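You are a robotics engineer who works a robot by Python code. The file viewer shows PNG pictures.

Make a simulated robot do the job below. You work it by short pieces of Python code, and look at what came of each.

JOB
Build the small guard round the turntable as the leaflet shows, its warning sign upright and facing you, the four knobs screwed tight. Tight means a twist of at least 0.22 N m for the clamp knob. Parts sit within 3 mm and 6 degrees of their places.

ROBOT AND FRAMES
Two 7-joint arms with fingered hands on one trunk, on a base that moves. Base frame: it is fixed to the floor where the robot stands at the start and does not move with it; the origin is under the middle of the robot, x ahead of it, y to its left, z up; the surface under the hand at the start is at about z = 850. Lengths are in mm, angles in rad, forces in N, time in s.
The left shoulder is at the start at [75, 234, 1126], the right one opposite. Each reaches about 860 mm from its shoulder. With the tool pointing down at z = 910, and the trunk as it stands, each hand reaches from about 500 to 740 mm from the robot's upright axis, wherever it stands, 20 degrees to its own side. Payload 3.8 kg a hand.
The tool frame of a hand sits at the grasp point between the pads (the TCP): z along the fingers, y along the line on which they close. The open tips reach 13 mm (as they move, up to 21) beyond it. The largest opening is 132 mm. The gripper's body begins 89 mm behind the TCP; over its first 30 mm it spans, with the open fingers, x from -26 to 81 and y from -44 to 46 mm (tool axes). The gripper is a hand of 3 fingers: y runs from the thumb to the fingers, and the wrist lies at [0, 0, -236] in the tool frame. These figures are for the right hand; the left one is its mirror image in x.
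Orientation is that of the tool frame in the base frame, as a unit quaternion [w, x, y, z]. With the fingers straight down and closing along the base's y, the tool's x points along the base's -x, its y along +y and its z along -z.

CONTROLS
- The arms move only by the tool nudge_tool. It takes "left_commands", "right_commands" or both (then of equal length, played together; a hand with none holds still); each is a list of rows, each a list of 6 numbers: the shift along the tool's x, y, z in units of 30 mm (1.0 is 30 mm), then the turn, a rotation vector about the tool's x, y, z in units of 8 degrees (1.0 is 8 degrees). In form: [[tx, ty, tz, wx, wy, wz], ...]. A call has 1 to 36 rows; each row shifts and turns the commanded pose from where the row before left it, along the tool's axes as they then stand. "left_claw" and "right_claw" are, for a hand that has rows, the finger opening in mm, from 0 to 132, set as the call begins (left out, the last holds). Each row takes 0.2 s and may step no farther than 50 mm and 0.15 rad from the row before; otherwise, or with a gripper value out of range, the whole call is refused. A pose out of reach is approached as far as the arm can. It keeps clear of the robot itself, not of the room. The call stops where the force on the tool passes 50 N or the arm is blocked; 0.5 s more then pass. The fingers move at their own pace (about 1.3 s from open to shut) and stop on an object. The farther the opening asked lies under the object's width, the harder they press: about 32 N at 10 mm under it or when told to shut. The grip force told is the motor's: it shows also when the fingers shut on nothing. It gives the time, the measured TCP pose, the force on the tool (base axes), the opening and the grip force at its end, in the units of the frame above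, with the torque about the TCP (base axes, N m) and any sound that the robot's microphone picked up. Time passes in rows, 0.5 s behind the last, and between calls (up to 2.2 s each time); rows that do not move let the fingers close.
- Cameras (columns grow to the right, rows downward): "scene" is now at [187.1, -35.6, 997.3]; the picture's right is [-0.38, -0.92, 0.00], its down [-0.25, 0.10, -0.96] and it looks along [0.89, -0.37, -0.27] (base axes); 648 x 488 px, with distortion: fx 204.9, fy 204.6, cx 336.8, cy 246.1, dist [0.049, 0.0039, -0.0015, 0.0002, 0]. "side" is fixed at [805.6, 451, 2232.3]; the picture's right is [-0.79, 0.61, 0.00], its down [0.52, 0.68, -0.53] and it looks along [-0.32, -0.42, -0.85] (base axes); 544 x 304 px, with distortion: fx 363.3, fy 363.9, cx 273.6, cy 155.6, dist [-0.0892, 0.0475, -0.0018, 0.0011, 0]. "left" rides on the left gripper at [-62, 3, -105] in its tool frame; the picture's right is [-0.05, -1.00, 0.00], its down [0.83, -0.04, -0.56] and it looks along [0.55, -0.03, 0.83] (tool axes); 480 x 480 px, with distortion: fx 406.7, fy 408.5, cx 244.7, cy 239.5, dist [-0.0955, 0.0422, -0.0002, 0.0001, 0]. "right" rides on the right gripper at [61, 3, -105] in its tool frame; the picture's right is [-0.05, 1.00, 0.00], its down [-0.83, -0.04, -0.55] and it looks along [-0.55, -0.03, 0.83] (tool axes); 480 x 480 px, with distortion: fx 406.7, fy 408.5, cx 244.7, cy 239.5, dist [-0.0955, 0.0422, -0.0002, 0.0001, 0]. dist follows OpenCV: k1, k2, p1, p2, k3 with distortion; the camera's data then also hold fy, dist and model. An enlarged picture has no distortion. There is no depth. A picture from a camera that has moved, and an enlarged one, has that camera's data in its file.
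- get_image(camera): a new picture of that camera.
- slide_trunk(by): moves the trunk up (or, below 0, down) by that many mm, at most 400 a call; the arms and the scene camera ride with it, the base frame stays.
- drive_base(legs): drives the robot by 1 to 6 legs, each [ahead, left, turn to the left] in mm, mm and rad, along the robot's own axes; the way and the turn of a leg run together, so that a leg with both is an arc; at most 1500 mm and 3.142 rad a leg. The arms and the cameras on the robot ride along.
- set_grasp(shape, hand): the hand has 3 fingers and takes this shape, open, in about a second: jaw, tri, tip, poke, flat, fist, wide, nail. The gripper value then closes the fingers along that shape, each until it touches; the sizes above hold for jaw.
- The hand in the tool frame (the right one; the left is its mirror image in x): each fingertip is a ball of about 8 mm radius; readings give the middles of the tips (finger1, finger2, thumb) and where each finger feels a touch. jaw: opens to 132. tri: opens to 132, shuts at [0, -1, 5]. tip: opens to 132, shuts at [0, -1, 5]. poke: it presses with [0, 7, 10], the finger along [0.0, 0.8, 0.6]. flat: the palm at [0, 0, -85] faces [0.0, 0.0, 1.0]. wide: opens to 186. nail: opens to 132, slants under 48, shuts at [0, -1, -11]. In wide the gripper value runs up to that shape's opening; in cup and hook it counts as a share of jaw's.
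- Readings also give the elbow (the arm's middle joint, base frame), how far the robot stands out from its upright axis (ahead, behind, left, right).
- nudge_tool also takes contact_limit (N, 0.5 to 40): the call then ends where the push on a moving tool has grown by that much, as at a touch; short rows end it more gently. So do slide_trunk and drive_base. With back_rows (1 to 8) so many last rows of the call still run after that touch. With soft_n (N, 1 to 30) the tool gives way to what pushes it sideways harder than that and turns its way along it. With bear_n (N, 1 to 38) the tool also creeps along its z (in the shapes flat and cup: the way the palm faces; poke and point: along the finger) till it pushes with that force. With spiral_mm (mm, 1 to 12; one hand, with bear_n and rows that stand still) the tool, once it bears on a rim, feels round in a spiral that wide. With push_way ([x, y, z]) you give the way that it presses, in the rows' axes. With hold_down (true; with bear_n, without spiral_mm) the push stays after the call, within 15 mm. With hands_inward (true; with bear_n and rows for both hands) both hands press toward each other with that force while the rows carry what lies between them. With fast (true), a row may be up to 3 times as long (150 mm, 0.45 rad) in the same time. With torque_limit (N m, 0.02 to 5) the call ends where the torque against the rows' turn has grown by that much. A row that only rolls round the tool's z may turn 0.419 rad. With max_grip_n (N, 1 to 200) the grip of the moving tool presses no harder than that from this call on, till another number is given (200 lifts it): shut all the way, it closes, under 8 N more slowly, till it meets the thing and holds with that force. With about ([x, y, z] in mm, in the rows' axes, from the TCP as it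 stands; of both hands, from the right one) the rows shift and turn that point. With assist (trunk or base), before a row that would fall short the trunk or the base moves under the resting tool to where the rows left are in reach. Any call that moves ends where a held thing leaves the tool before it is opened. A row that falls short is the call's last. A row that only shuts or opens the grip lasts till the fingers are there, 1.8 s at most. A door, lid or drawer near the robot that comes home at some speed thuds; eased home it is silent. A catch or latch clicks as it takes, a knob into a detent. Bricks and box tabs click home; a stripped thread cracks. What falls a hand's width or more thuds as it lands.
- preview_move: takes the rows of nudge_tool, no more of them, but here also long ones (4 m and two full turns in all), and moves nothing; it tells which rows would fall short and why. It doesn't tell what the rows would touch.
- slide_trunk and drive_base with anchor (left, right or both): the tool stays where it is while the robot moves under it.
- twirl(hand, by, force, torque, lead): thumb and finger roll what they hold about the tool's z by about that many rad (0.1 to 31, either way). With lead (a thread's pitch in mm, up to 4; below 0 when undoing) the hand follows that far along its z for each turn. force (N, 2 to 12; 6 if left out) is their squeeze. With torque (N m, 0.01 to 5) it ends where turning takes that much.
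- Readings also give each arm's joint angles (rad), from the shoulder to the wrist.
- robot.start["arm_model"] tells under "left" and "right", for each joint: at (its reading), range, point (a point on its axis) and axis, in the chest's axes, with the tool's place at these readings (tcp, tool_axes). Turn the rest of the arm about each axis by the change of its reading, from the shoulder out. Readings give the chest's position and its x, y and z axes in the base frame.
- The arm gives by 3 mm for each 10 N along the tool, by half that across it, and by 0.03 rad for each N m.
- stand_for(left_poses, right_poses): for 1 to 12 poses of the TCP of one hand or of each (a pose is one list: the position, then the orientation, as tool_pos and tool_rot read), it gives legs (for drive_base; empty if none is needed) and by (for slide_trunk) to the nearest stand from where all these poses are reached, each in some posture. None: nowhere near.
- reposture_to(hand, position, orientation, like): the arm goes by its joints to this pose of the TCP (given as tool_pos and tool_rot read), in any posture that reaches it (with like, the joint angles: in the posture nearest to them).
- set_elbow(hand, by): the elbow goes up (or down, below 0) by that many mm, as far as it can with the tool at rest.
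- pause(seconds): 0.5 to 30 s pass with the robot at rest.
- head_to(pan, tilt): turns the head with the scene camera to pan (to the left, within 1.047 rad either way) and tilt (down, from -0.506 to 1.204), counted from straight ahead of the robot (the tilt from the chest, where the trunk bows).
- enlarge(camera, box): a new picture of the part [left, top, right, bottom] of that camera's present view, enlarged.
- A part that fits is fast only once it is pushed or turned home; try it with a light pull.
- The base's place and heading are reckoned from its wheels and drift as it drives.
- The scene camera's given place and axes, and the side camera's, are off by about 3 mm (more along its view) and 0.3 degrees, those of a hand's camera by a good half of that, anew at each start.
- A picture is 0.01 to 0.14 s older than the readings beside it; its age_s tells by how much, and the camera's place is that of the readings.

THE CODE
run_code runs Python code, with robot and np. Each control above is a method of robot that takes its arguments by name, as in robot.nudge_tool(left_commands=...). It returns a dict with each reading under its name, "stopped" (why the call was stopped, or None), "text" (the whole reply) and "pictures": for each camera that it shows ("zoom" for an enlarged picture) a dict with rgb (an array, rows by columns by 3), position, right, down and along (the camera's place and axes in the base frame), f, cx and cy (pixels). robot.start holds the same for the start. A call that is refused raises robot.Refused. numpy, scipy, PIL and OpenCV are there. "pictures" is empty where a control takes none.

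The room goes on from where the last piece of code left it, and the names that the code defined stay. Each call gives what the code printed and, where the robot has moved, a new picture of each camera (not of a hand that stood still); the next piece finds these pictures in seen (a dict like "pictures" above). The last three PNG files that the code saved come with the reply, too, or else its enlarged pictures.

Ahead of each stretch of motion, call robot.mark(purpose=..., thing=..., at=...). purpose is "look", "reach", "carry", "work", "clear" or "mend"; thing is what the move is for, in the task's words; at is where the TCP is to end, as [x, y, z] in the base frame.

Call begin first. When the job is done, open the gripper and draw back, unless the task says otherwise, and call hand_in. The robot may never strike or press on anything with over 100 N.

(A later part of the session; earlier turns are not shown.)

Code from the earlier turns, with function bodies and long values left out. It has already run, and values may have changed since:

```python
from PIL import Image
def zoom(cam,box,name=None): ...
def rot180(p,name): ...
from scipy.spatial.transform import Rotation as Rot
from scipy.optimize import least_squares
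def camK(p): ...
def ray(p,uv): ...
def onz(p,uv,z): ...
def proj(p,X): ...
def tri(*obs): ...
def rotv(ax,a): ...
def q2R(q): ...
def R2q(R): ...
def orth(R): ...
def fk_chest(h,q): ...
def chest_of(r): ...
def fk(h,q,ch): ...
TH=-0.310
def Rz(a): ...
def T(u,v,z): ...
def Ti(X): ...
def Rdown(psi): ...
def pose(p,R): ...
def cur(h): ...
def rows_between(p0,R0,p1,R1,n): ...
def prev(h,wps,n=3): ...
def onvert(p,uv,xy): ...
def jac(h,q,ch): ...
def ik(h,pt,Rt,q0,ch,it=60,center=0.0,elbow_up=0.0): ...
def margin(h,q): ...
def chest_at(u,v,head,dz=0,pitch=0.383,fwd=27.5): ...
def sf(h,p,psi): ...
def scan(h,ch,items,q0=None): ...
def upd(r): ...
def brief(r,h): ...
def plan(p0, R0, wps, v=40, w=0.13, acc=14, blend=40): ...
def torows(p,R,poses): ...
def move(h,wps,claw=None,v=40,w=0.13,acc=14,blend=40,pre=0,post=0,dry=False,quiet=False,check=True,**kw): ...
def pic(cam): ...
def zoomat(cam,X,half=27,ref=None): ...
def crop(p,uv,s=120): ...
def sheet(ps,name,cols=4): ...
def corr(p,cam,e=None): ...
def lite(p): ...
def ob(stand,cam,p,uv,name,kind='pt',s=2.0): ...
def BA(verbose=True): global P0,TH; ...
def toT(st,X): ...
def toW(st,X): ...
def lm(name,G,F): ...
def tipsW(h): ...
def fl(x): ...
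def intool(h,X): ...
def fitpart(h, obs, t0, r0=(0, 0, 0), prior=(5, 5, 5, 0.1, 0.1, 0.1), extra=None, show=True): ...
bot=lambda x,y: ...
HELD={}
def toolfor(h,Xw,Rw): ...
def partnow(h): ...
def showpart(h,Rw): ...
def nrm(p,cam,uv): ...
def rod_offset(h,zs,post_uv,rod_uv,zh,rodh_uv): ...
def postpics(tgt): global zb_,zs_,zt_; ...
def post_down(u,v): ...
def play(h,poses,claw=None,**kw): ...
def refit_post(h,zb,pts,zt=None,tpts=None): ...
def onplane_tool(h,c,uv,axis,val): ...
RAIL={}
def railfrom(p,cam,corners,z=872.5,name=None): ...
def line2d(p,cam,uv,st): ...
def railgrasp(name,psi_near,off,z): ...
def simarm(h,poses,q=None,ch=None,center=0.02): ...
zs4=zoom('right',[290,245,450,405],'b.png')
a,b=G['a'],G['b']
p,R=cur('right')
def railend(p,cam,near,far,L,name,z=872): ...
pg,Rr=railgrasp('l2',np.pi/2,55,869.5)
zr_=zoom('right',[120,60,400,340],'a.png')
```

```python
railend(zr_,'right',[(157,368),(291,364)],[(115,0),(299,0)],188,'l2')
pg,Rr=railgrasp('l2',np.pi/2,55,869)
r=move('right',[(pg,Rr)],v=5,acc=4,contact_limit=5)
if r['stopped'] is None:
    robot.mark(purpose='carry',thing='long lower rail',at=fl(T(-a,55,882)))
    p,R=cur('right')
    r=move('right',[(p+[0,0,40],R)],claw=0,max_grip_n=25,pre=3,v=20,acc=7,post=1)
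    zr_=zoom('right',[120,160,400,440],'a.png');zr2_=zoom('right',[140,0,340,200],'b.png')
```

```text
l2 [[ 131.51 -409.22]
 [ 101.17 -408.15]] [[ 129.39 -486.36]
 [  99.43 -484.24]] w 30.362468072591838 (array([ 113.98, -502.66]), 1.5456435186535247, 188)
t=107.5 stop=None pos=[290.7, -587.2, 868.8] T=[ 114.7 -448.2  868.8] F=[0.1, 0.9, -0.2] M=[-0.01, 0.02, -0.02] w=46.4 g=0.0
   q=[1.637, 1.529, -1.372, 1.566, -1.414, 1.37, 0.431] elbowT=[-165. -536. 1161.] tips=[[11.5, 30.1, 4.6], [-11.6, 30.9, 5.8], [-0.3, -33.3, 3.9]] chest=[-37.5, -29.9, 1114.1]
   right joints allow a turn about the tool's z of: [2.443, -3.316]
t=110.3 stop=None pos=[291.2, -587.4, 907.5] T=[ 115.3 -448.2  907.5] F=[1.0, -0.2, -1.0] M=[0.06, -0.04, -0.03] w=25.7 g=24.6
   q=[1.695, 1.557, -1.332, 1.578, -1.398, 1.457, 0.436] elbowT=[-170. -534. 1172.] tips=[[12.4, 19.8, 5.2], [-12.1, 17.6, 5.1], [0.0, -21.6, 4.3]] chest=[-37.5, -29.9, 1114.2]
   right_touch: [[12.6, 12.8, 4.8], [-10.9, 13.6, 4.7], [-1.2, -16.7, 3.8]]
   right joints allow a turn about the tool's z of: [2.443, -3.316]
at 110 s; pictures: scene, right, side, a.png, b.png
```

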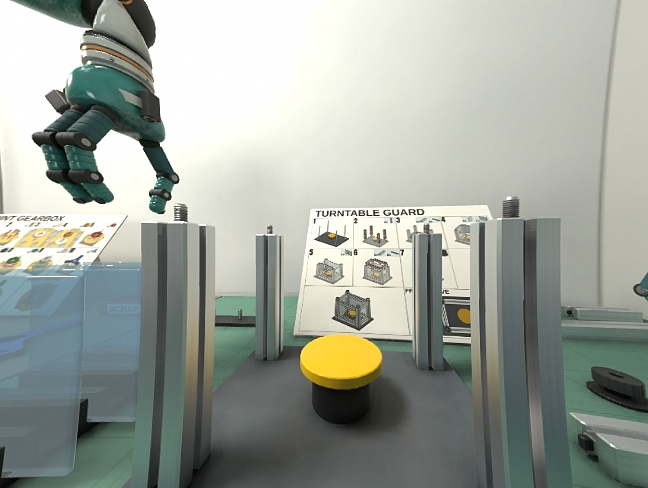

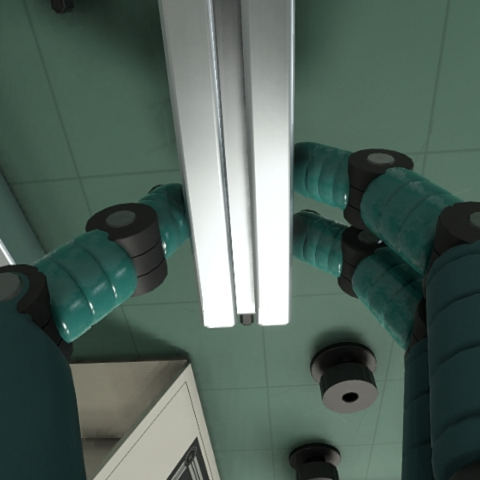

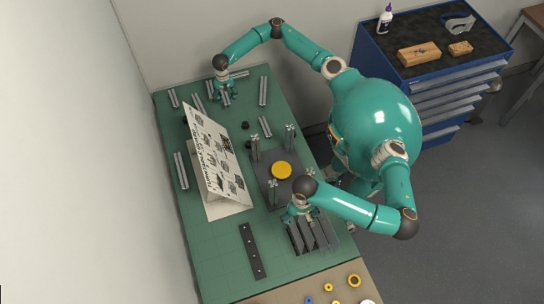

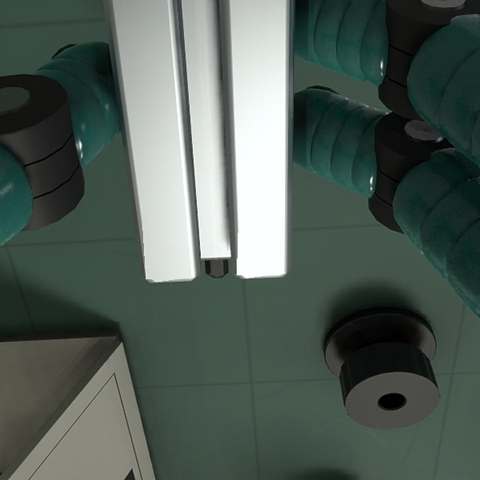

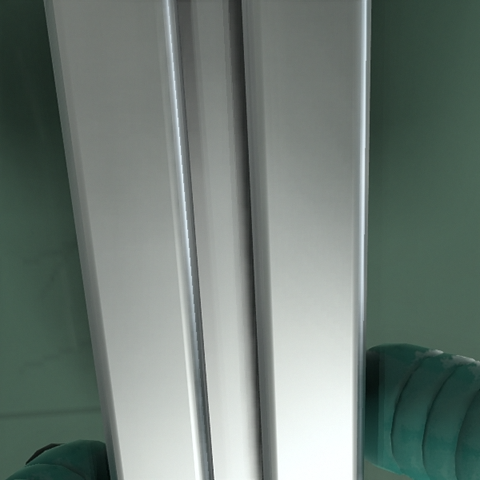

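```python
def fitpart(h,obs,t0,r0=(0,0,0),prior=(5,5,5,0.1,0.1,0.1),extra=None,show=True):
    # obs: (cam,pic,uv,model point or fn(extra)[,axis]) ; with axis the pixel lies on the model line through the point
    p,R=cur(h);pre=[]
    for o in obs:
        c=corr(o[1],o[0]);cc,v=ray(c,o[2]);Rc=camK(c)[2];pre.append((cc,v,Rc))
    x0=np.r_[t0,r0,extra[0] if extra else []]
    def res(x,det=False):
        Rp=Rot.from_rotvec(x[3:6]).as_matrix();out=[];D=[]
        for o,(cc,v,Rc) in zip(obs,pre):
            M=o[3](x[6:]) if callable(o[3]) else o[3]
            X=R@(Rp@np.array(M,float)+x[:3])+p
            if len(o)>4:
                n=np.cross(v,R@Rp[:,o[4]]);e=np.array([n@(X-cc)/np.linalg.norm(n)])
            else:
                Y=Rc@(X-cc);vc=Rc@v;e=Y[:2]-vc[:2]/vc[2]*Y[2]
            D.append(e.round(1).tolist());out+=list(e/(0.2 if o[0]==h else 0.7))
        if det: return D
        out+=list((x[:6]-x0[:6])/np.array(prior))
        if extra: out+=list((x[6:]-x0[6:])/np.array(extra[1]))
        return np.array(out)
    o=least_squares(res,x0,x_scale='jac')
    if show: print('t',o.x[:3],'rot(mrad)',o.x[3:6]*1000,'extra',o.x[6:],'res',res(o.x,True))
    return o.x[:3],Rot.from_rotvec(o.x[3:6]).as_matrix(),o.x[6:]
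LL=188.5;RH=22.7
obs=[('right',zr2_,(44,0),(0,-15,1),0),('right',zr2_,(109,480),(0,-15,1),0),('right',zr_,(141,268),(0,-15,1),0),
('right',zr2_,(371,0),(0,15,1),0),('right',zr2_,(364,480),(0,15,1),0),('right',zr_,(291,265),(0,15,1),0),
('right',zr_,(170,281),(-LL/2,0,1),1),('right',zr_,(262,277),(-LL/2,0,1),1)]
tp,Rp,_=fitpart('right',obs,(55,-1.8,-3.7),prior=(3,3,1.5,0.02,0.03,0.05))
HELD['right']=(tp+Rp@[0,0,RH],Rp)
Rn=Rdown(TH+np.pi/2)
r=move('right',[(T(100,-420,1010),Rr,60),(T(-30,-235,1090),Rn,60),(*toolfor('right',T(-a,0,1068),Rn),14),toolfor('right',T(-a,0,1047),Rn)],acc=10,post=1)
showpart('right',Rn)
def endpics(pts,half=40):
    global ze
    ref=pic('scene');ze=[]
    for X,nm in zip(pts,('a.png','b.png')):
        z=zoomat('scene',X,half=half,ref=ref);Image.fromarray(z['rgb']).save(nm);ze.append(z)
endpics([T(-a,92,1045),T(-a,-92,1045)])
zr_=zoom('right',[160,250,340,430],'c.png')
```

```text
t [53.75 -0.51 -4.68] rot(mrad) [  4.96 -32.56   1.57] extra [] res [[-0.1], [0.2], [-0.1], [0.0], [-0.0], [-0.0], [-0.0], [0.0]]
t=114.7 stop=None pos=[269.4, -51.9, 1066.5] T=[ -73.7   53.3 1066.5] F=[-0.6, 0.3, -1.3] M=[0.08, 0.01, 0.0] w=25.0 g=25.0
   q=[2.389, 0.552, -1.251, 1.759, -1.075, 1.63, 1.761] elbowT=[ -42. -237. 1280.] tips=[[12.5, 18.2, 5.6], [-12.1, 17.6, 5.1], [-0.3, -21.7, 2.9]] chest=[-36.4, -28.9, 1114.8]
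   right_touch: [[11.6, 13.5, 5.4], [-11.7, 13.6, 4.6], [-0.1, -16.7, 4.5]]
   right joints allow a turn about the tool's z of: [1.571, -4.887]
part T [ -73.22   -0.25 1050.11] rot err mrad (table axes) [ 1.9  7.3 -0.2]
at 115 s; pictures: scene, right, side, a.png, b.png, c.png
```

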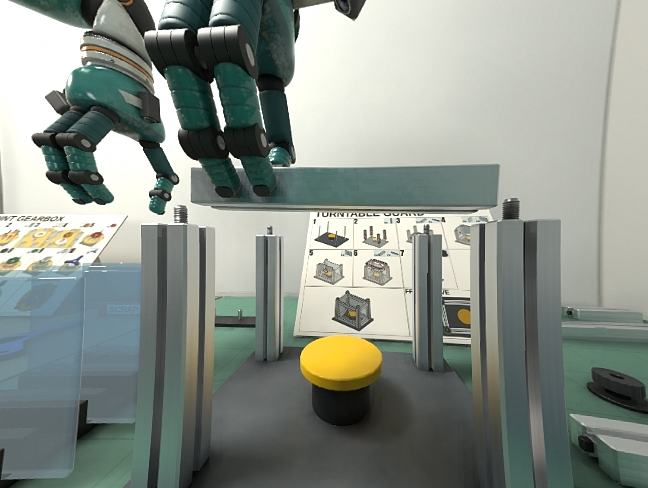

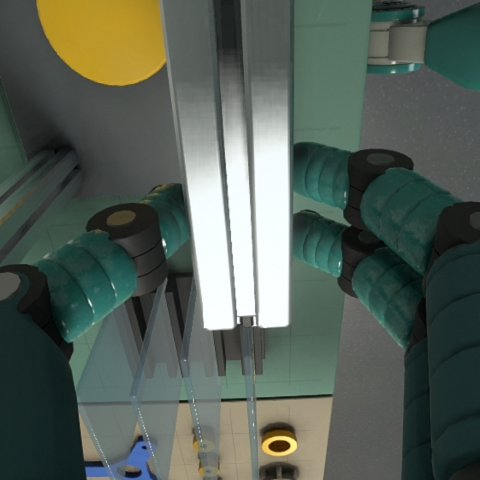

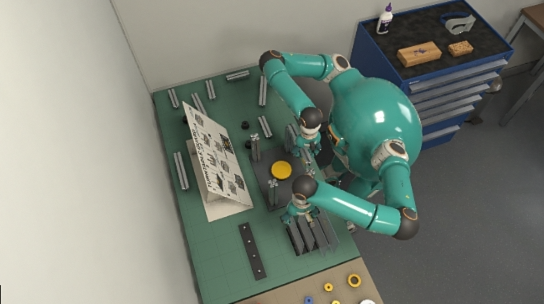

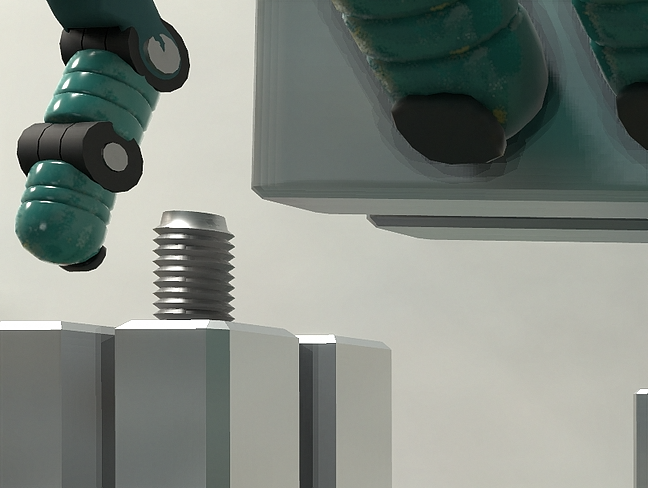

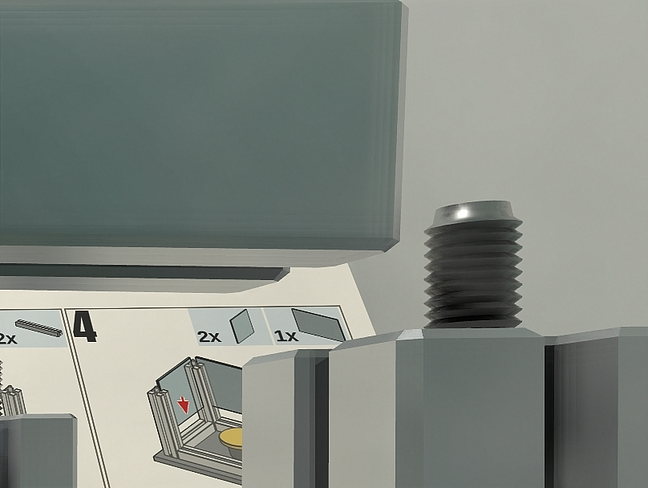

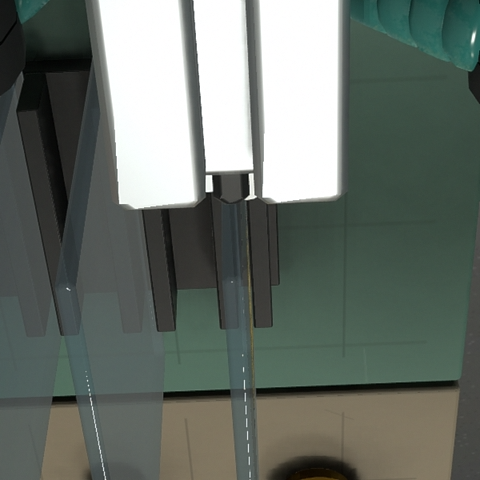

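```python
def onT(p,cam,uv,axis,val):
    c,v=ray(corr(p,cam),uv);c=Ti(c);v=Rz(-TH)@v;return c+v*(val-c[axis])/v[axis]
print('post A front edge',onT(ze[0],'scene',(207,329),0,-a-15),'inner',onT(ze[0],'scene',(230,330),0,-a-13.6),'far inner',onT(ze[0],'scene',(391,348),0,-a+13.6),'tip',onT(ze[0],'scene',(193,215),0,-a))
print('post D front edge',onT(ze[1],'scene',(423,339),0,-a-15),'inner',onT(ze[1],'scene',(396,340),0,-a-13.6),'far inner',onT(ze[1],'scene',(243,366),0,-a+13.6),'tip',onT(ze[1],'scene',(474,206),0,-a))
for uu in (-88.2,-90):
    print('rail L',onT(ze[0],'scene',(252,186),0,uu),'R',onT(ze[1],'scene',(400,238),0,uu),onT(ze[1],'scene',(408,7),0,uu))
    print(' far bottom L',onT(ze[0],'scene',(425,239),0,uu+29),' R',onT(ze[1],'scene',(250,291),0,uu+29))
obs=[('right',zr_,(90,0),(0,-15,1),0),('right',zr_,(114,195),(0,-15,1),0),('right',zr_,(351,0),(0,15,1),0),('right',zr_,(347,190),(0,15,1),0),('right',zr_,(160,209),(-LL/2,0,1),1),('right',zr_,(310,203),(-LL/2,0,1),1),
('right',seen['right'] if False else pic('right'),(160,0),(0,-15,1),0),('right',pic('right'),(294,0),(0,15,1),0),
('scene',ze[0],(252,186),(-LL/2+1,15,RH-1)),('scene',ze[1],(400,238),(LL/2-1,15,RH-1))]
tp,Rp,_=fitpart('right',obs,tp,Rot.from_matrix(Rp).as_rotvec(),prior=(3,3,1.5,0.01,0.03,0.05))
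HELD['right']=(tp+Rp@[0,0,RH],Rp);showpart('right',Rn)
```

```text
post A front edge [ -89.91   94.85 1035.27] inner [ -88.51   93.42 1035.29] far inner [ -61.31   94.6  1035.62] tip [ -74.91  109.92 1050.48]
post D front edge [ -89.91  -95.33 1035.28] inner [ -88.51  -93.87 1035.36] far inner [ -61.31  -94.27 1035.43] tip [ -74.91 -109.75 1050.47]
rail L [ -88.2    91.11 1050.77] R [ -88.2   -94.39 1044.92] [ -88.2   -95.04 1066.44]
 far bottom L [ -59.2    91.38 1049.96]  R [ -59.2  -96.1 1044.3]
rail L [ -90.     89.58 1050.36] R [ -90.    -93.27 1044.59] [ -90.    -93.91 1065.81]
 far bottom L [ -61.     90.14 1049.64]  R [ -61.    -95.17 1044.05]
t [54.86 -1.41 -1.89] rot(mrad) [  6.77 -62.02   2.83] extra [] res [[-0.3], [-0.1], [-0.0], [0.2], [-0.1], [-0.0], [0.1], [0.1], [-0.4, -0.4], [-0.9, -0.5]]
part T [ -72.31   -0.77 1047.36] rot err mrad (table axes) [31.4  5.5 -1.6]
at 115 s; pictures: none, as the robot has not moved
```

```python
Rt=lambda al,R0: rotv(Rz(TH)@np.array([1.,0,0]),al)@R0
r=move('right',[(*toolfor('right',T(-a,0.8,1043),Rt(0.025,Rn)),1),(*toolfor('right',T(-a,0.4,1036),Rt(0.022,Rn)),1),(*toolfor('right',T(-a,-0.2,1030),Rt(0.012,Rn)),1),toolfor('right',T(-a,-0.2,1012),Rt(0.003,Rn))],v=4,acc=2,contact_limit=5)
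showpart('right',Rn)
endpics([T(-a,92,1025),T(-a,-92,1025)])
zr_=zoom('right',[160,250,340,430],'c.png')
```

```text
t=117.2 stop=None pos=[267.0, -49.9, 1029.2] T=[ -76.6   54.4 1029.2] F=[-0.3, -0.2, -2.3] M=[0.04, 0.0, 0.02] w=25.1 g=25.2
   q=[2.34, 0.52, -1.311, 1.808, -1.134, 1.573, 1.792] elbowT=[ -36. -231. 1269.] tips=[[12.5, 18.2, 5.6], [-12.1, 17.6, 5.1], [-0.3, -21.7, 2.9]] chest=[-39.0, -30.6, 1118.0]
   right_touch: [[12.0, 13.5, 5.4], [-10.7, 12.5, 4.9], [-0.3, -16.9, 3.6]]
   right joints allow a turn about the tool's z of: [1.571, -4.887]
part T [ -74.95   -0.11 1011.5 ] rot err mrad (table axes) [ 5.1 -0.1  1.4]
at 117 s; pictures: scene, right, side, a.png, b.png, c.png
```

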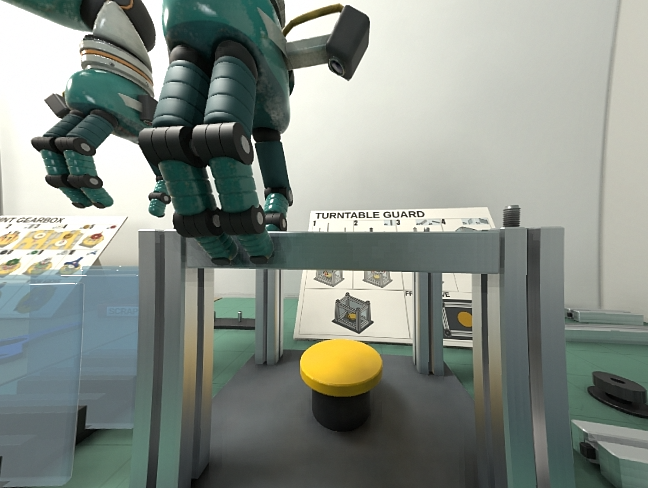

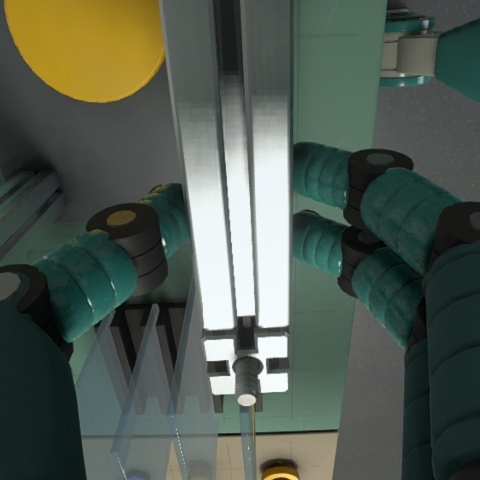

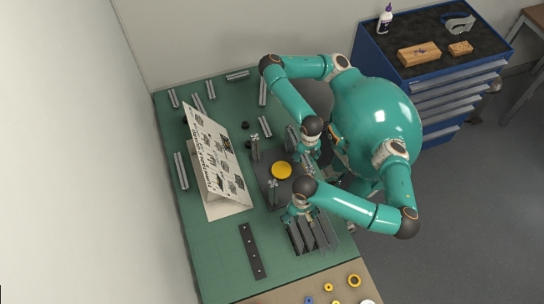

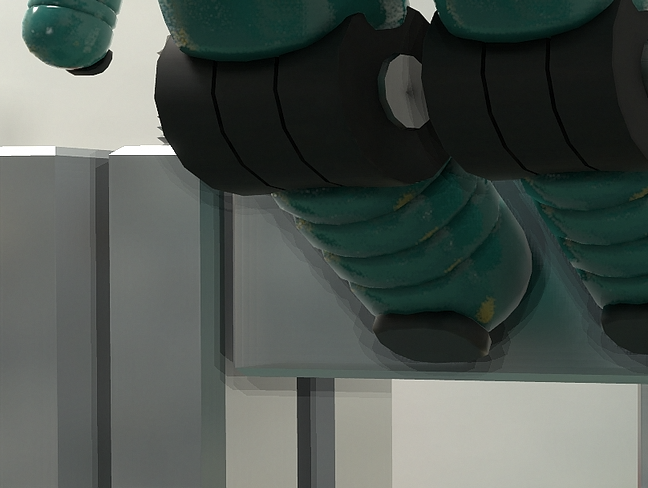

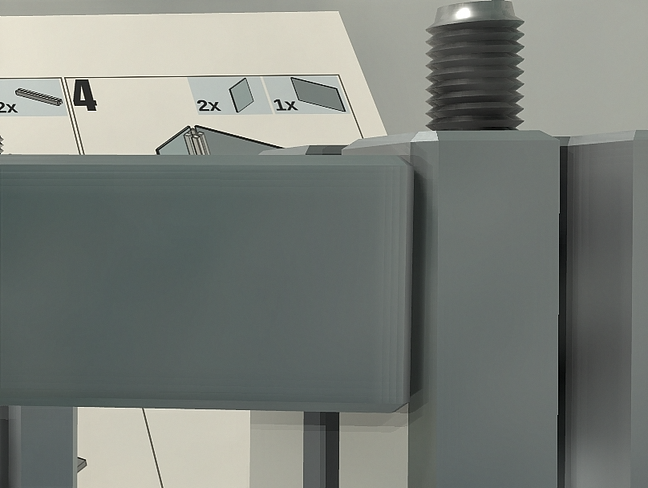

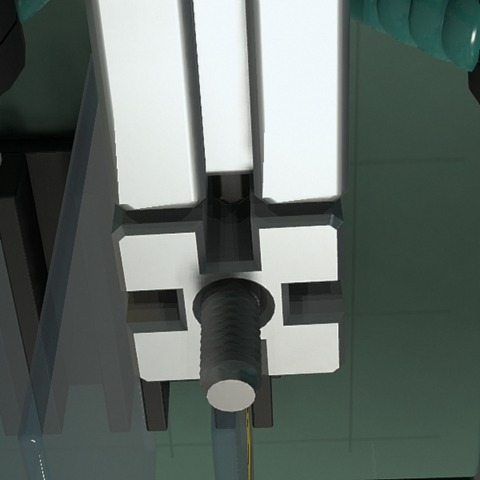

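```python
zh1=zoom('scene',[40,0,200,130],'a.png')
zh2=zoom('scene',[130,0,390,150],'b.png')
zh3=zoom('side',[280,110,345,175],'c.png')
```

```text
at 117 s; pictures: a.png, b.png, c.png
```

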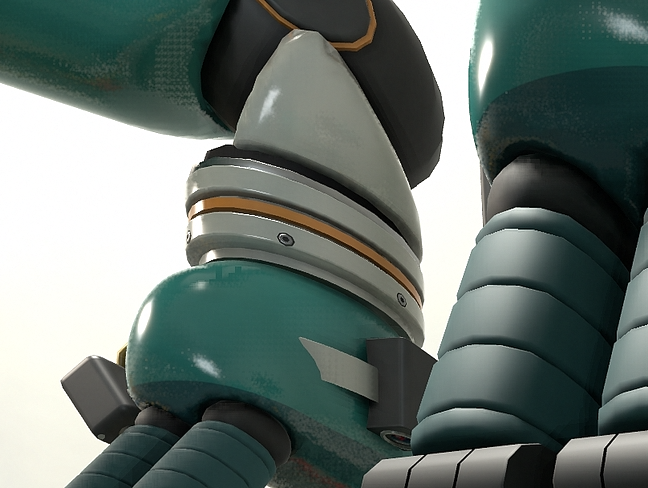

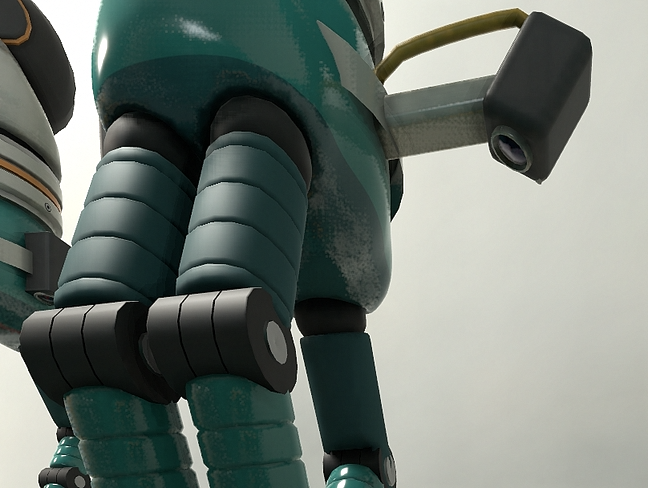

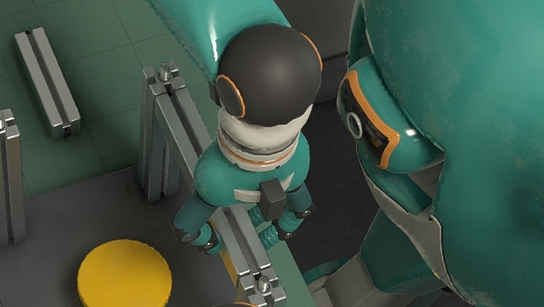

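```python
def dist_axis(h,p,cam,uv):
    P,R=cur(h);c,v=ray(corr(p,cam),uv);c=R.T@(c-P);v=R.T@v
    t=-(c[:2]@v[:2])/(v[:2]@v[:2]);X=c+v*t;return np.linalg.norm(X[:2]).round(1),X[2].round(1)
for uv in [(187,180),(186,205),(187,255),(423,262),(424,295),(424,335),(443,140)]: print('L flange',uv,dist_axis('left',zh1,'scene',uv))
for uv in [(217,130),(310,110),(220,155),(300,160)]: print('R flange',uv,dist_axis('right',zh3,'side',uv))
c=corr(zh2,'scene')
for uv,y in (((591,40),-9),((591,40),15),((590,100),-9),((540,13),15),((540,183),-9),((92,70),30),((92,70),10)): print('cam',uv,y,onplane_tool('right',c,uv,1,y))
c=corr(zh1,'scene')
for uv in [(366,340),(368,428),(403,337),(403,430)]: print('tape box',onplane_tool('left',c,uv,1,8))
```

```text
L flange (187, 180) (np.float64(28.8), np.float64(-177.1))
L flange (186, 205) (np.float64(29.1), np.float64(-168.9))
L flange (187, 255) (np.float64(29.0), np.float64(-152.8))
L flange (423, 262) (np.float64(30.2), np.float64(-182.0))
L flange (424, 295) (np.float64(30.4), np.float64(-169.8))
L flange (424, 335) (np.float64(30.3), np.float64(-154.9))
L flange (443, 140) (np.float64(36.3), np.float64(-230.5))
R flange (217, 130) (np.float64(28.3), np.float64(-155.1))
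R flange (310, 110) (np.float64(35.0), np.float64(-205.7))
R flange (220, 155) (np.float64(23.2), np.float64(-119.7))
R flange (300, 160) (np.float64(36.5), np.float64(-136.0))
cam (591, 40) -9 [  86.56   -9.   -144.99]
cam (591, 40) 15 [  83.76   15.   -120.02]
cam (590, 100) -9 [  85.36   -9.   -128.66]
cam (540, 13) 15 [  72.58   15.   -128.  ]
cam (540, 183) -9 [  70.56   -9.   -107.77]
cam (92, 70) 30 [ -25.51   30.   -114.23]
cam (92, 70) 10 [ -43.11   10.   -136.86]
tape box [  29.45    8.   -132.77]
tape box [  29.93    8.   -103.12]
tape box [  43.05    8.   -132.94]
tape box [  42.8     8.   -101.78]
at 117 s; pictures: none, as the robot has not moved
```

```python
r=move('right',[(*toolfor('right',T(-a,-0.2,980),Rt(0.028,Rn)),5),toolfor('right',T(-a,-0.2,855),Rt(0.03,Rn))],v=8,acc=4,contact_limit=6)
showpart('right',Rn)
zr_=zoom('right',[120,200,400,480],'c.png')
zoom('side',[270,110,345,215],'b.png')
```

```text
t=124.2 stop=stopped in row 21 (right hand): the force on the tool changed by as much as was asked; the commanded pose now lies on the row's line, as far along as the tool got pos=[267.4, -49.6, 878.6] T=[-76.3  54.8 878.6] F=[0.3, 0.4, -0.4] M=[0.0, -0.01, 0.0] w=25.5 g=24.2
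   q=[2.121, 0.435, -1.513, 1.902, -1.436, 1.354, 1.883] elbowT=[ -13. -219. 1187.] tips=[[12.5, 18.2, 5.6], [-12.1, 17.6, 5.1], [-0.3, -21.7, 2.9]] chest=[-39.2, -30.6, 1118.0]
   right_touch: [[12.2, 13.5, 5.1], [-11.1, 13.2, 5.5], [0.2, -17.2, 3.5]]
   right joints allow a turn about the tool's z of: [1.92, -4.887]
   stopped in row 21 (right hand): the force on the tool changed by as much as was asked; the commanded pose now lies on the row's line, as far along as the tool got
part T [-74.59   0.67 859.81] rot err mrad (table axes) [25.1  0.3  3. ]
at 124 s; pictures: scene, right, side, c.png, b.png
```

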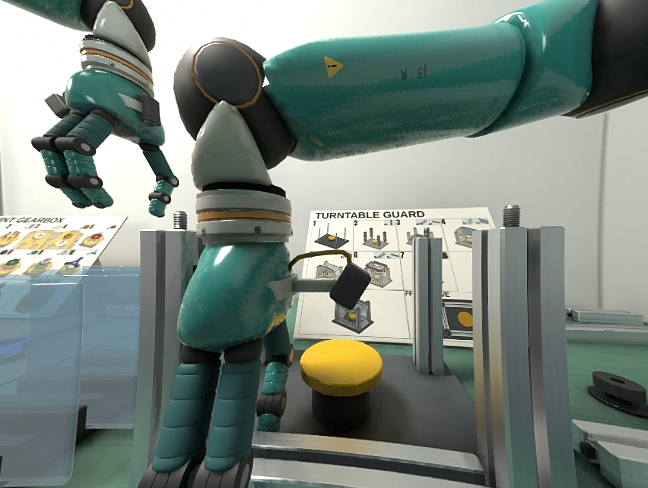

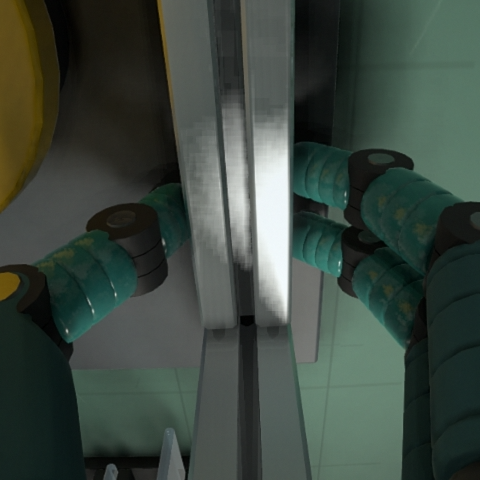

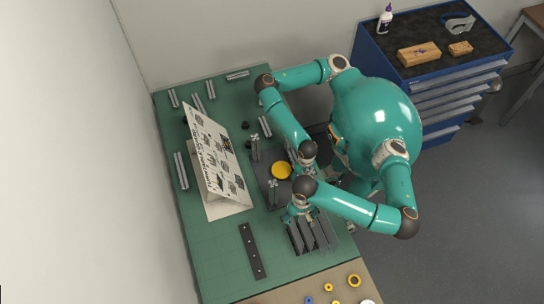

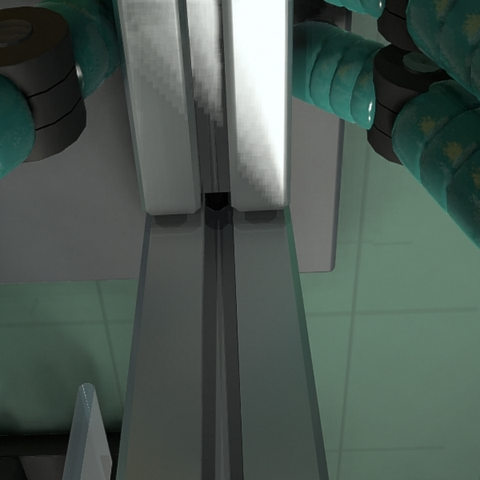

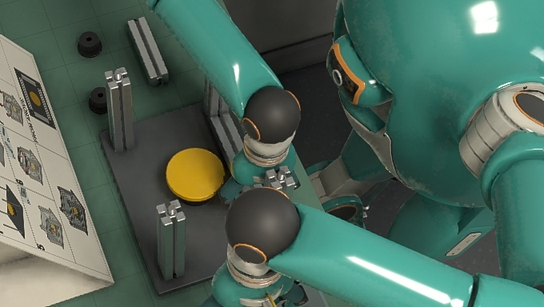

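```python
zz=zoom('scene',[170,170,400,340],'b.png');c=corr(zz,'scene')
railfrom(zs4,'right',[(203,107),(348,103),(160,453),(270,450)],name='s4')
RAIL['s4']=(np.array([-15.2,-258.6]),1.570,118.6)
HP=(cur('right'),c)
pg,Rr=railgrasp('s4',np.pi/2,26,869)
p,R=cur('right')
robot.mark(purpose='reach',thing='short lower rail',at=fl(pg))
r=move('right',[(p+[0,0,198],R,14),(T(-40,-150,1078),Rr,25),(pg+[0,0,150],Rr,30),(pg+[0,0,30],Rr)],claw=46,pre=2,post=1,acc=10)
zr_=zoom('right',[120,0,400,280],'a.png')
```

```text
s4 centre [ -15.4 -258.5] dir 1.573 len 117.2 w 29.9 28.7
t=129.6 stop=None pos=[233.4, -342.4, 897.5] T=[ -16.6 -233.8  897.5] F=[0.9, 1.1, 0.2] M=[0.02, 0.01, 0.01] w=45.6 g=0.0
   q=[1.773, 1.396, -1.314, 2.283, -1.477, 1.436, 1.29] elbowT=[-128. -507. 1171.] tips=[[12.4, 31.1, 6.2], [-11.5, 30.4, 4.4], [0.1, -32.3, 3.0]] chest=[-39.0, -30.9, 1114.9]
   right joints allow a turn about the tool's z of: [1.745, -4.189]
at 130 s; pictures: scene, right, side, b.png, a.png
```

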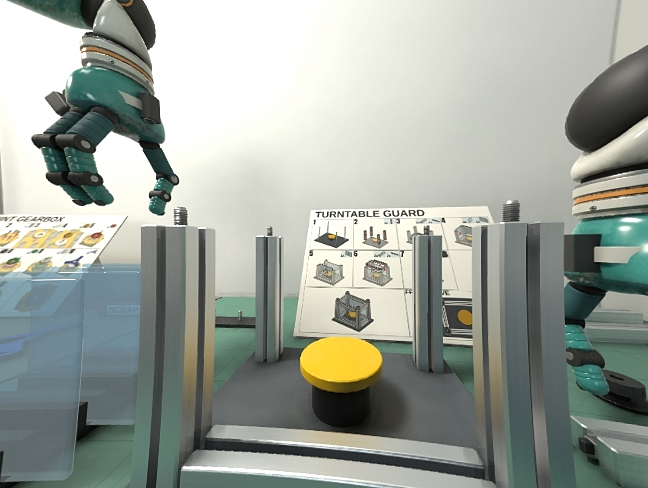

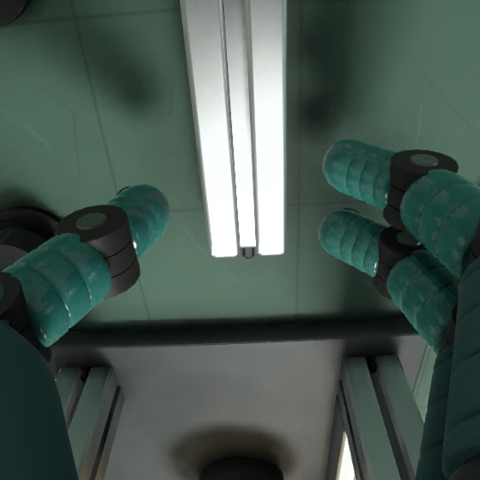

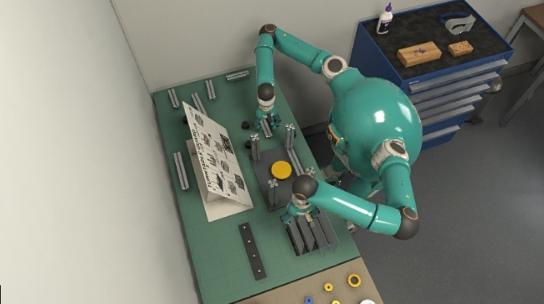

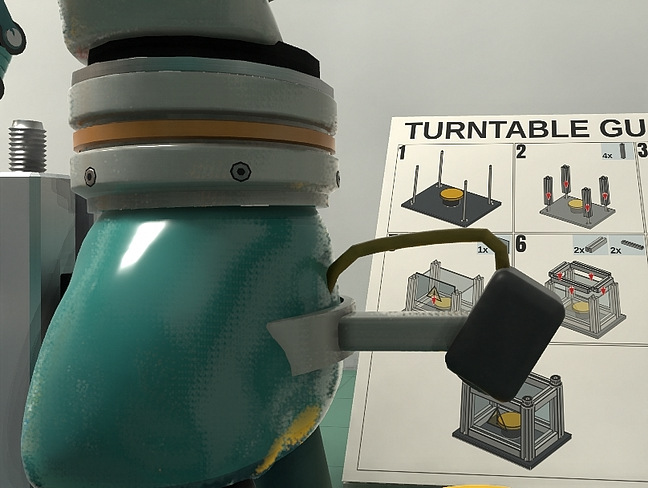

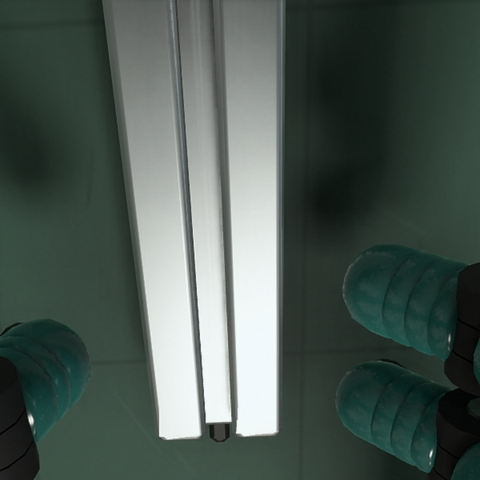

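```python
(P_,R_),c=HP
for uv,y in (((565,308),14),((565,308),-8),((510,268),14),((503,401),14)):
    o,v=ray(c,uv);o=R_.T@(o-P_);v=R_.T@v;print('cam',y,o+v*(y-o[1])/v[1])
ps=pic('scene')
for uv,uu in (((213,425),-a+14),((300,430),-a+14),((400,440),-a+14),((478,449),-a+14)): print('rail top',onT(ps,'scene',uv,0,uu))
SL=118.6
railend(zr_,'right',[(156,437),(281,433)],[(102,0),(286,0)],SL-0.6,'s4')
pg,Rr=railgrasp('s4',np.pi/2,26.5,868.5)
r=move('right',[(pg+[0,0,12],Rr,3),(pg,Rr)],v=5,acc=4,contact_limit=5)
```

```text
cam 14 [  84.16   14.   -125.37]
cam -8 [  85.72   -8.   -122.1 ]
cam 14 [  72.97   14.   -134.08]
cam 14 [  70.46   14.   -106.01]
rail top [-60.91  93.44 886.27]
rail top [-60.91  26.23 886.25]
rail top [-60.91 -45.79 886.03]
rail top [-60.91 -95.79 886.94]
s4 [[  -0.39 -199.83]
 [ -30.03 -199.37]] [[  -0.6  -288.55]
 [ -30.82 -286.88]] w 29.644996370572784 (array([ -15.55, -258.6 ]), 1.5651079670838643, 118.0)
t=131.5 stop=None pos=[234.8, -341.3, 868.4] T=[ -15.6 -232.3  868.4] F=[-0.1, 0.3, -0.1] M=[0.0, 0.03, 0.01] w=45.6 g=0.0
   q=[1.714, 1.37, -1.342, 2.278, -1.555, 1.396, 1.302] elbowT=[-122. -508. 1156.] tips=[[12.4, 31.1, 6.2], [-11.5, 30.4, 4.4], [0.1, -32.3, 3.0]] chest=[-39.1, -30.9, 1114.9]
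   right joints allow a turn about the tool's z of: [1.571, -4.189]
at 132 s; pictures: scene, right, side
```

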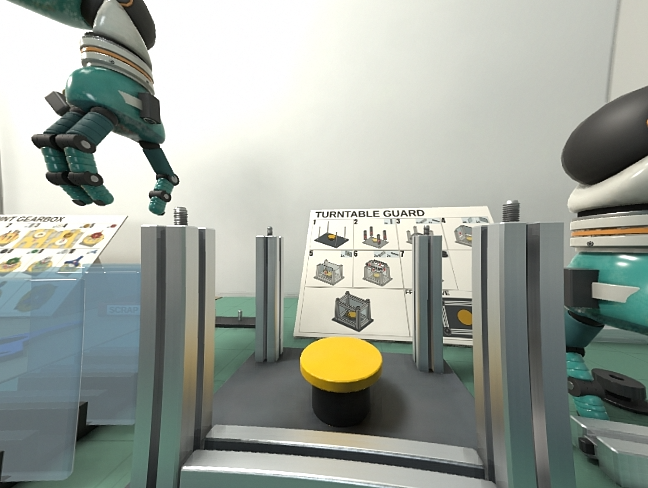

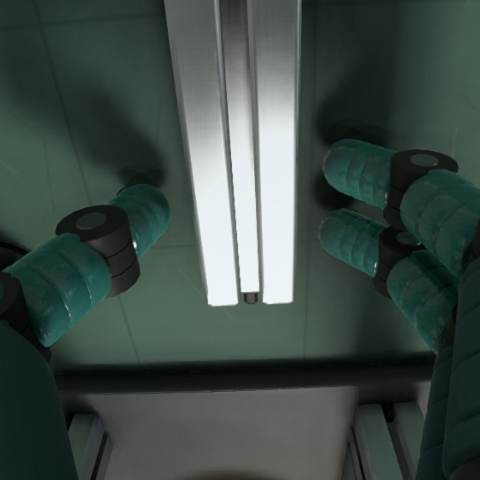

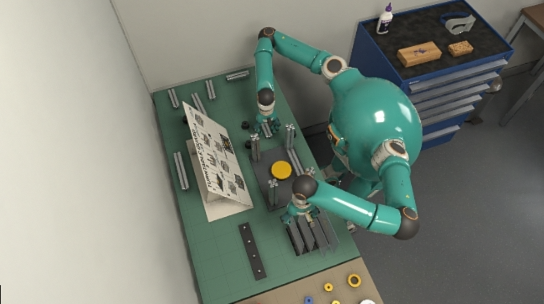

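```python
HELD['right']=(np.array([26.4,-1.4,19.]),Rot.from_rotvec([0,-0.015,0]).as_matrix())
Rs=Rdown(TH+np.pi)
p,R=cur('right')
robot.mark(purpose='carry',thing='short lower rail',at=fl(toolfor('right',T(0,-b,863),Rs)[0]))
r=move('right',[(p+[0,0,45],R,20),(*toolfor('right',T(0,-205,1060),Rs),35),(*toolfor('right',T(0,-b,1064),Rs),12),toolfor('right',T(0,-b,1045),Rs)],claw=0,pre=3,acc=10,post=1)
showpart('right',Rs)
def railpics():
    global zr_,zr2_
    zr_=zoom('right',[160,230,340,410],'c.png');zr2_=pic('right')
endpics([T(-50,-b,1045),T(55,-b,1045)],half=36);railpics()
```

```text
t=137.1 stop=None pos=[263.7, -221.6, 1066.0] T=[ -25.8 -109.6 1066. ] F=[0.0, -0.2, -1.4] M=[0.01, 0.02, -0.01] w=25.8 g=25.6
   q=[2.103, 1.025, -1.07, 2.047, -1.15, 1.754, -0.003] elbowT=[ -60. -401. 1235.] tips=[[11.7, 19.3, 5.6], [-12.4, 18.8, 4.7], [-0.3, -22.2, 3.5]] chest=[-38.4, -30.3, 1118.7]
   right_touch: [[11.3, 13.8, 5.1], [-11.3, 13.8, 5.0], [-0.4, -16.2, 3.1]]
   right joints allow a turn about the tool's z of: [3.142, -2.967]
part T [   0.91 -108.21 1047.42] rot err mrad (table axes) [ 4.5 -0.5 -3.7]
at 137 s; pictures: scene, right, side, a.png, b.png, c.png
```

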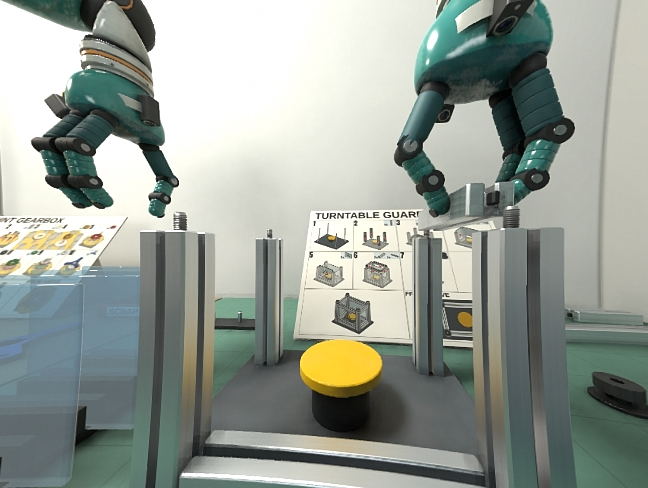

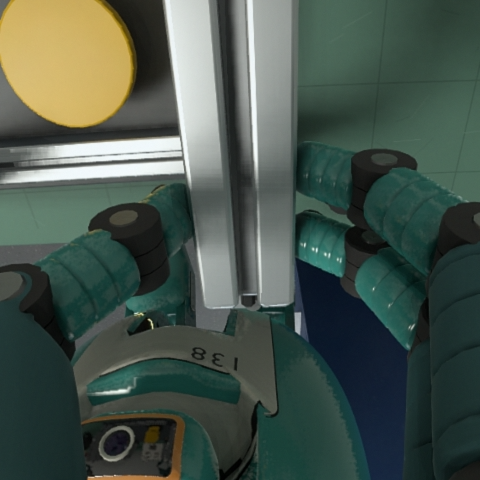

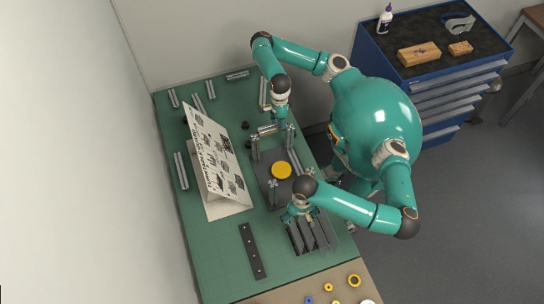

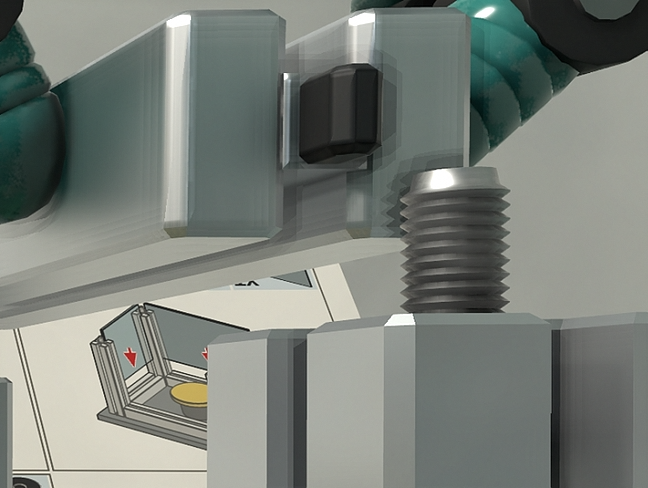

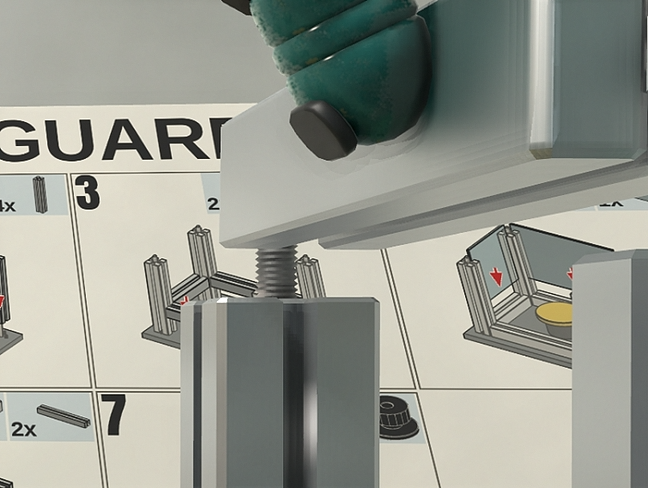

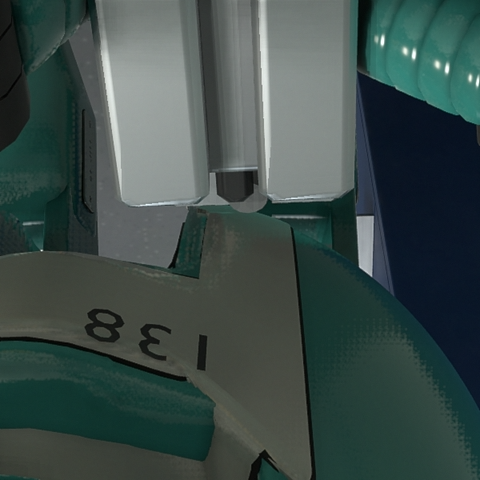

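```python
def fitrail(L,left,right,end,far,scene,t0,extra_obs=()):
    obs=[('right',zr_,uv,(0,-15,1),0) for uv in left]+[('right',zr_,uv,(0,15,1),0) for uv in right]+[('right',zr_,uv,(-L/2,0,1),1) for uv in end]
    obs+=[('right',zr2_,far[0],(0,-15,1),0),('right',zr2_,far[1],(0,15,1),0)]+list(scene)+list(extra_obs)
    tp,Rp,_=fitpart('right',obs,t0,prior=(3,3,2,0.02,0.05,0.05));HELD['right']=(tp+Rp@[0,0,RH],Rp)
fitrail(SL,[(92,0),(119,195)],[(358,0),(355,190)],[(160,207),(310,202)],[(163,0),(300,0)],
 [('scene',ze[0],(164,227),(-SL/2+1.4,-15,RH-1)),('scene',ze[0],(166,22),(-SL/2+1.4,-15,1)),('scene',ze[0],(470,20),(-SL/2,13.6,1)),('scene',ze[1],(221,243),(SL/2-1.4,-15,RH-1)),('scene',ze[1],(222,125),(SL/2-1.4,-15,1))],(26.4,-1.4,-4))
showpart('right',Rs)
for uv,uu in (((208,338),-a+13.6),((384,325),-a-13.6),((305,334),-a-3.15)): print('post D inner',onT(ze[0],'scene',uv,0,uu))
for uv,uu in (((181,303),a+13.6),((218,302),a-13.6),((378,302),a-15)): print('post C',onT(ze[1],'scene',uv,0,uu))
def clear_short(v,al):
    Rw=rotv(Rz(TH)@np.array([0,1.,0]),al)@Rs;p,R=toolfor('right',T(0,v,863),Rw)
    P=[Ti(p+R@np.array(q))[0] for q in ((84.3,0,-125),(-29.7,0,-150),(-29.7,0,-158),(-27,0,-110))]
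    print('tilt',al,'camera gap',round(a-15-P[0],1),'flange gap',round(min(P[1:])+a-15,1))
for al in (-0.02,-0.01,0,0.01,0.02): clear_short(-b,al)
```

```text
t [25.62 -1.61 -2.88] rot(mrad) [ -0.75 -17.52   2.45] extra [] res [[-0.1], [-0.1], [0.2], [0.0], [0.0], [0.1], [0.2], [-0.0], [0.1, 0.2], [-0.1, 1.0], [-0.1, 0.1], [-0.8, -0.9], [-0.9, 0.6]]
part T [  -0.25 -108.01 1046.58] rot err mrad (table axes) [ 3.8  2.1 -6.1]
post D inner [ -61.31  -95.32 1036.09]
post D inner [ -88.51  -95.09 1035.43]
post D inner [ -78.06  -94.96 1035.38]
post C [  88.51  -94.87 1036.22]
post C [  61.31  -94.66 1035.54]
post C [  59.91 -123.46 1035.4 ]
tilt -0.02 camera gap 6.3 flange gap -1.6
tilt -0.01 camera gap 4.8 flange gap 0.1
tilt 0 camera gap 3.4 flange gap 1.9
tilt 0.01 camera gap 1.9 flange gap 3.6
tilt 0.02 camera gap 0.5 flange gap 5.4
at 137 s; pictures: none, as the robot has not moved
```

```python
Rv=lambda al,R0: rotv(Rz(TH)@np.array([0,1.,0]),al)@R0
def short_in(v,al_end,z=975):
    r=move('right',[(*toolfor('right',T(-0.3,v,1042),Rv(0.02,Rs)),1),(*toolfor('right',T(-0.2,v,1036),Rv(0.02,Rs)),1),(*toolfor('right',T(0,v,1026),Rv(0.01,Rs)),1),toolfor('right',T(0,v,z),Rv(al_end,Rs))],v=5,acc=2,contact_limit=5)
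    showpart('right',Rs)
    p,R=cur('right');print('camera corner',Ti(p+R@[84.3,3,-125]),'flange',Ti(p+R@[-29.7,0,-150]))
short_in(-109.9,0.004,940)
railpics()
zoom('scene',[380,90,600,330],'a.png');zoom('side',[245,95,315,165],'b.png')
```

```text
t=138.9 stop=stopped in row 7 (right hand): the force on the tool changed by as much as was asked; the commanded pose now lies on the row's line, as far along as the tool got pos=[264.6, -224.6, 1048.1] T=[ -24.  -112.2 1048.1] F=[0.6, -0.5, 0.6] M=[-0.01, -0.02, -0.05] w=26.5 g=25.3
   q=[2.087, 1.035, -1.103, 2.072, -1.169, 1.726, -0.016] elbowT=[ -56. -406. 1228.] tips=[[12.3, 20.2, 5.0], [-11.8, 19.3, 4.5], [0.1, -21.2, 2.8]] chest=[-38.4, -30.5, 1117.8]
   right_touch: [[12.0, 14.4, 4.7], [-11.3, 13.8, 5.9], [-0.3, -16.2, 2.6]]
   right joints allow a turn about the tool's z of: [3.142, -2.967]
   stopped in row 7 (right hand): the force on the tool changed by as much as was asked; the commanded pose now lies on the row's line, as far along as the tool got
part T [   1.36 -110.51 1028.44] rot err mrad (table axes) [-5.8 10.6  4. ]
camera corner [  59.46 -114.   1173.69] flange [ -54.72 -111.62 1197.89]
at 139 s; pictures: scene, right, side, c.png, a.png, b.png
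```

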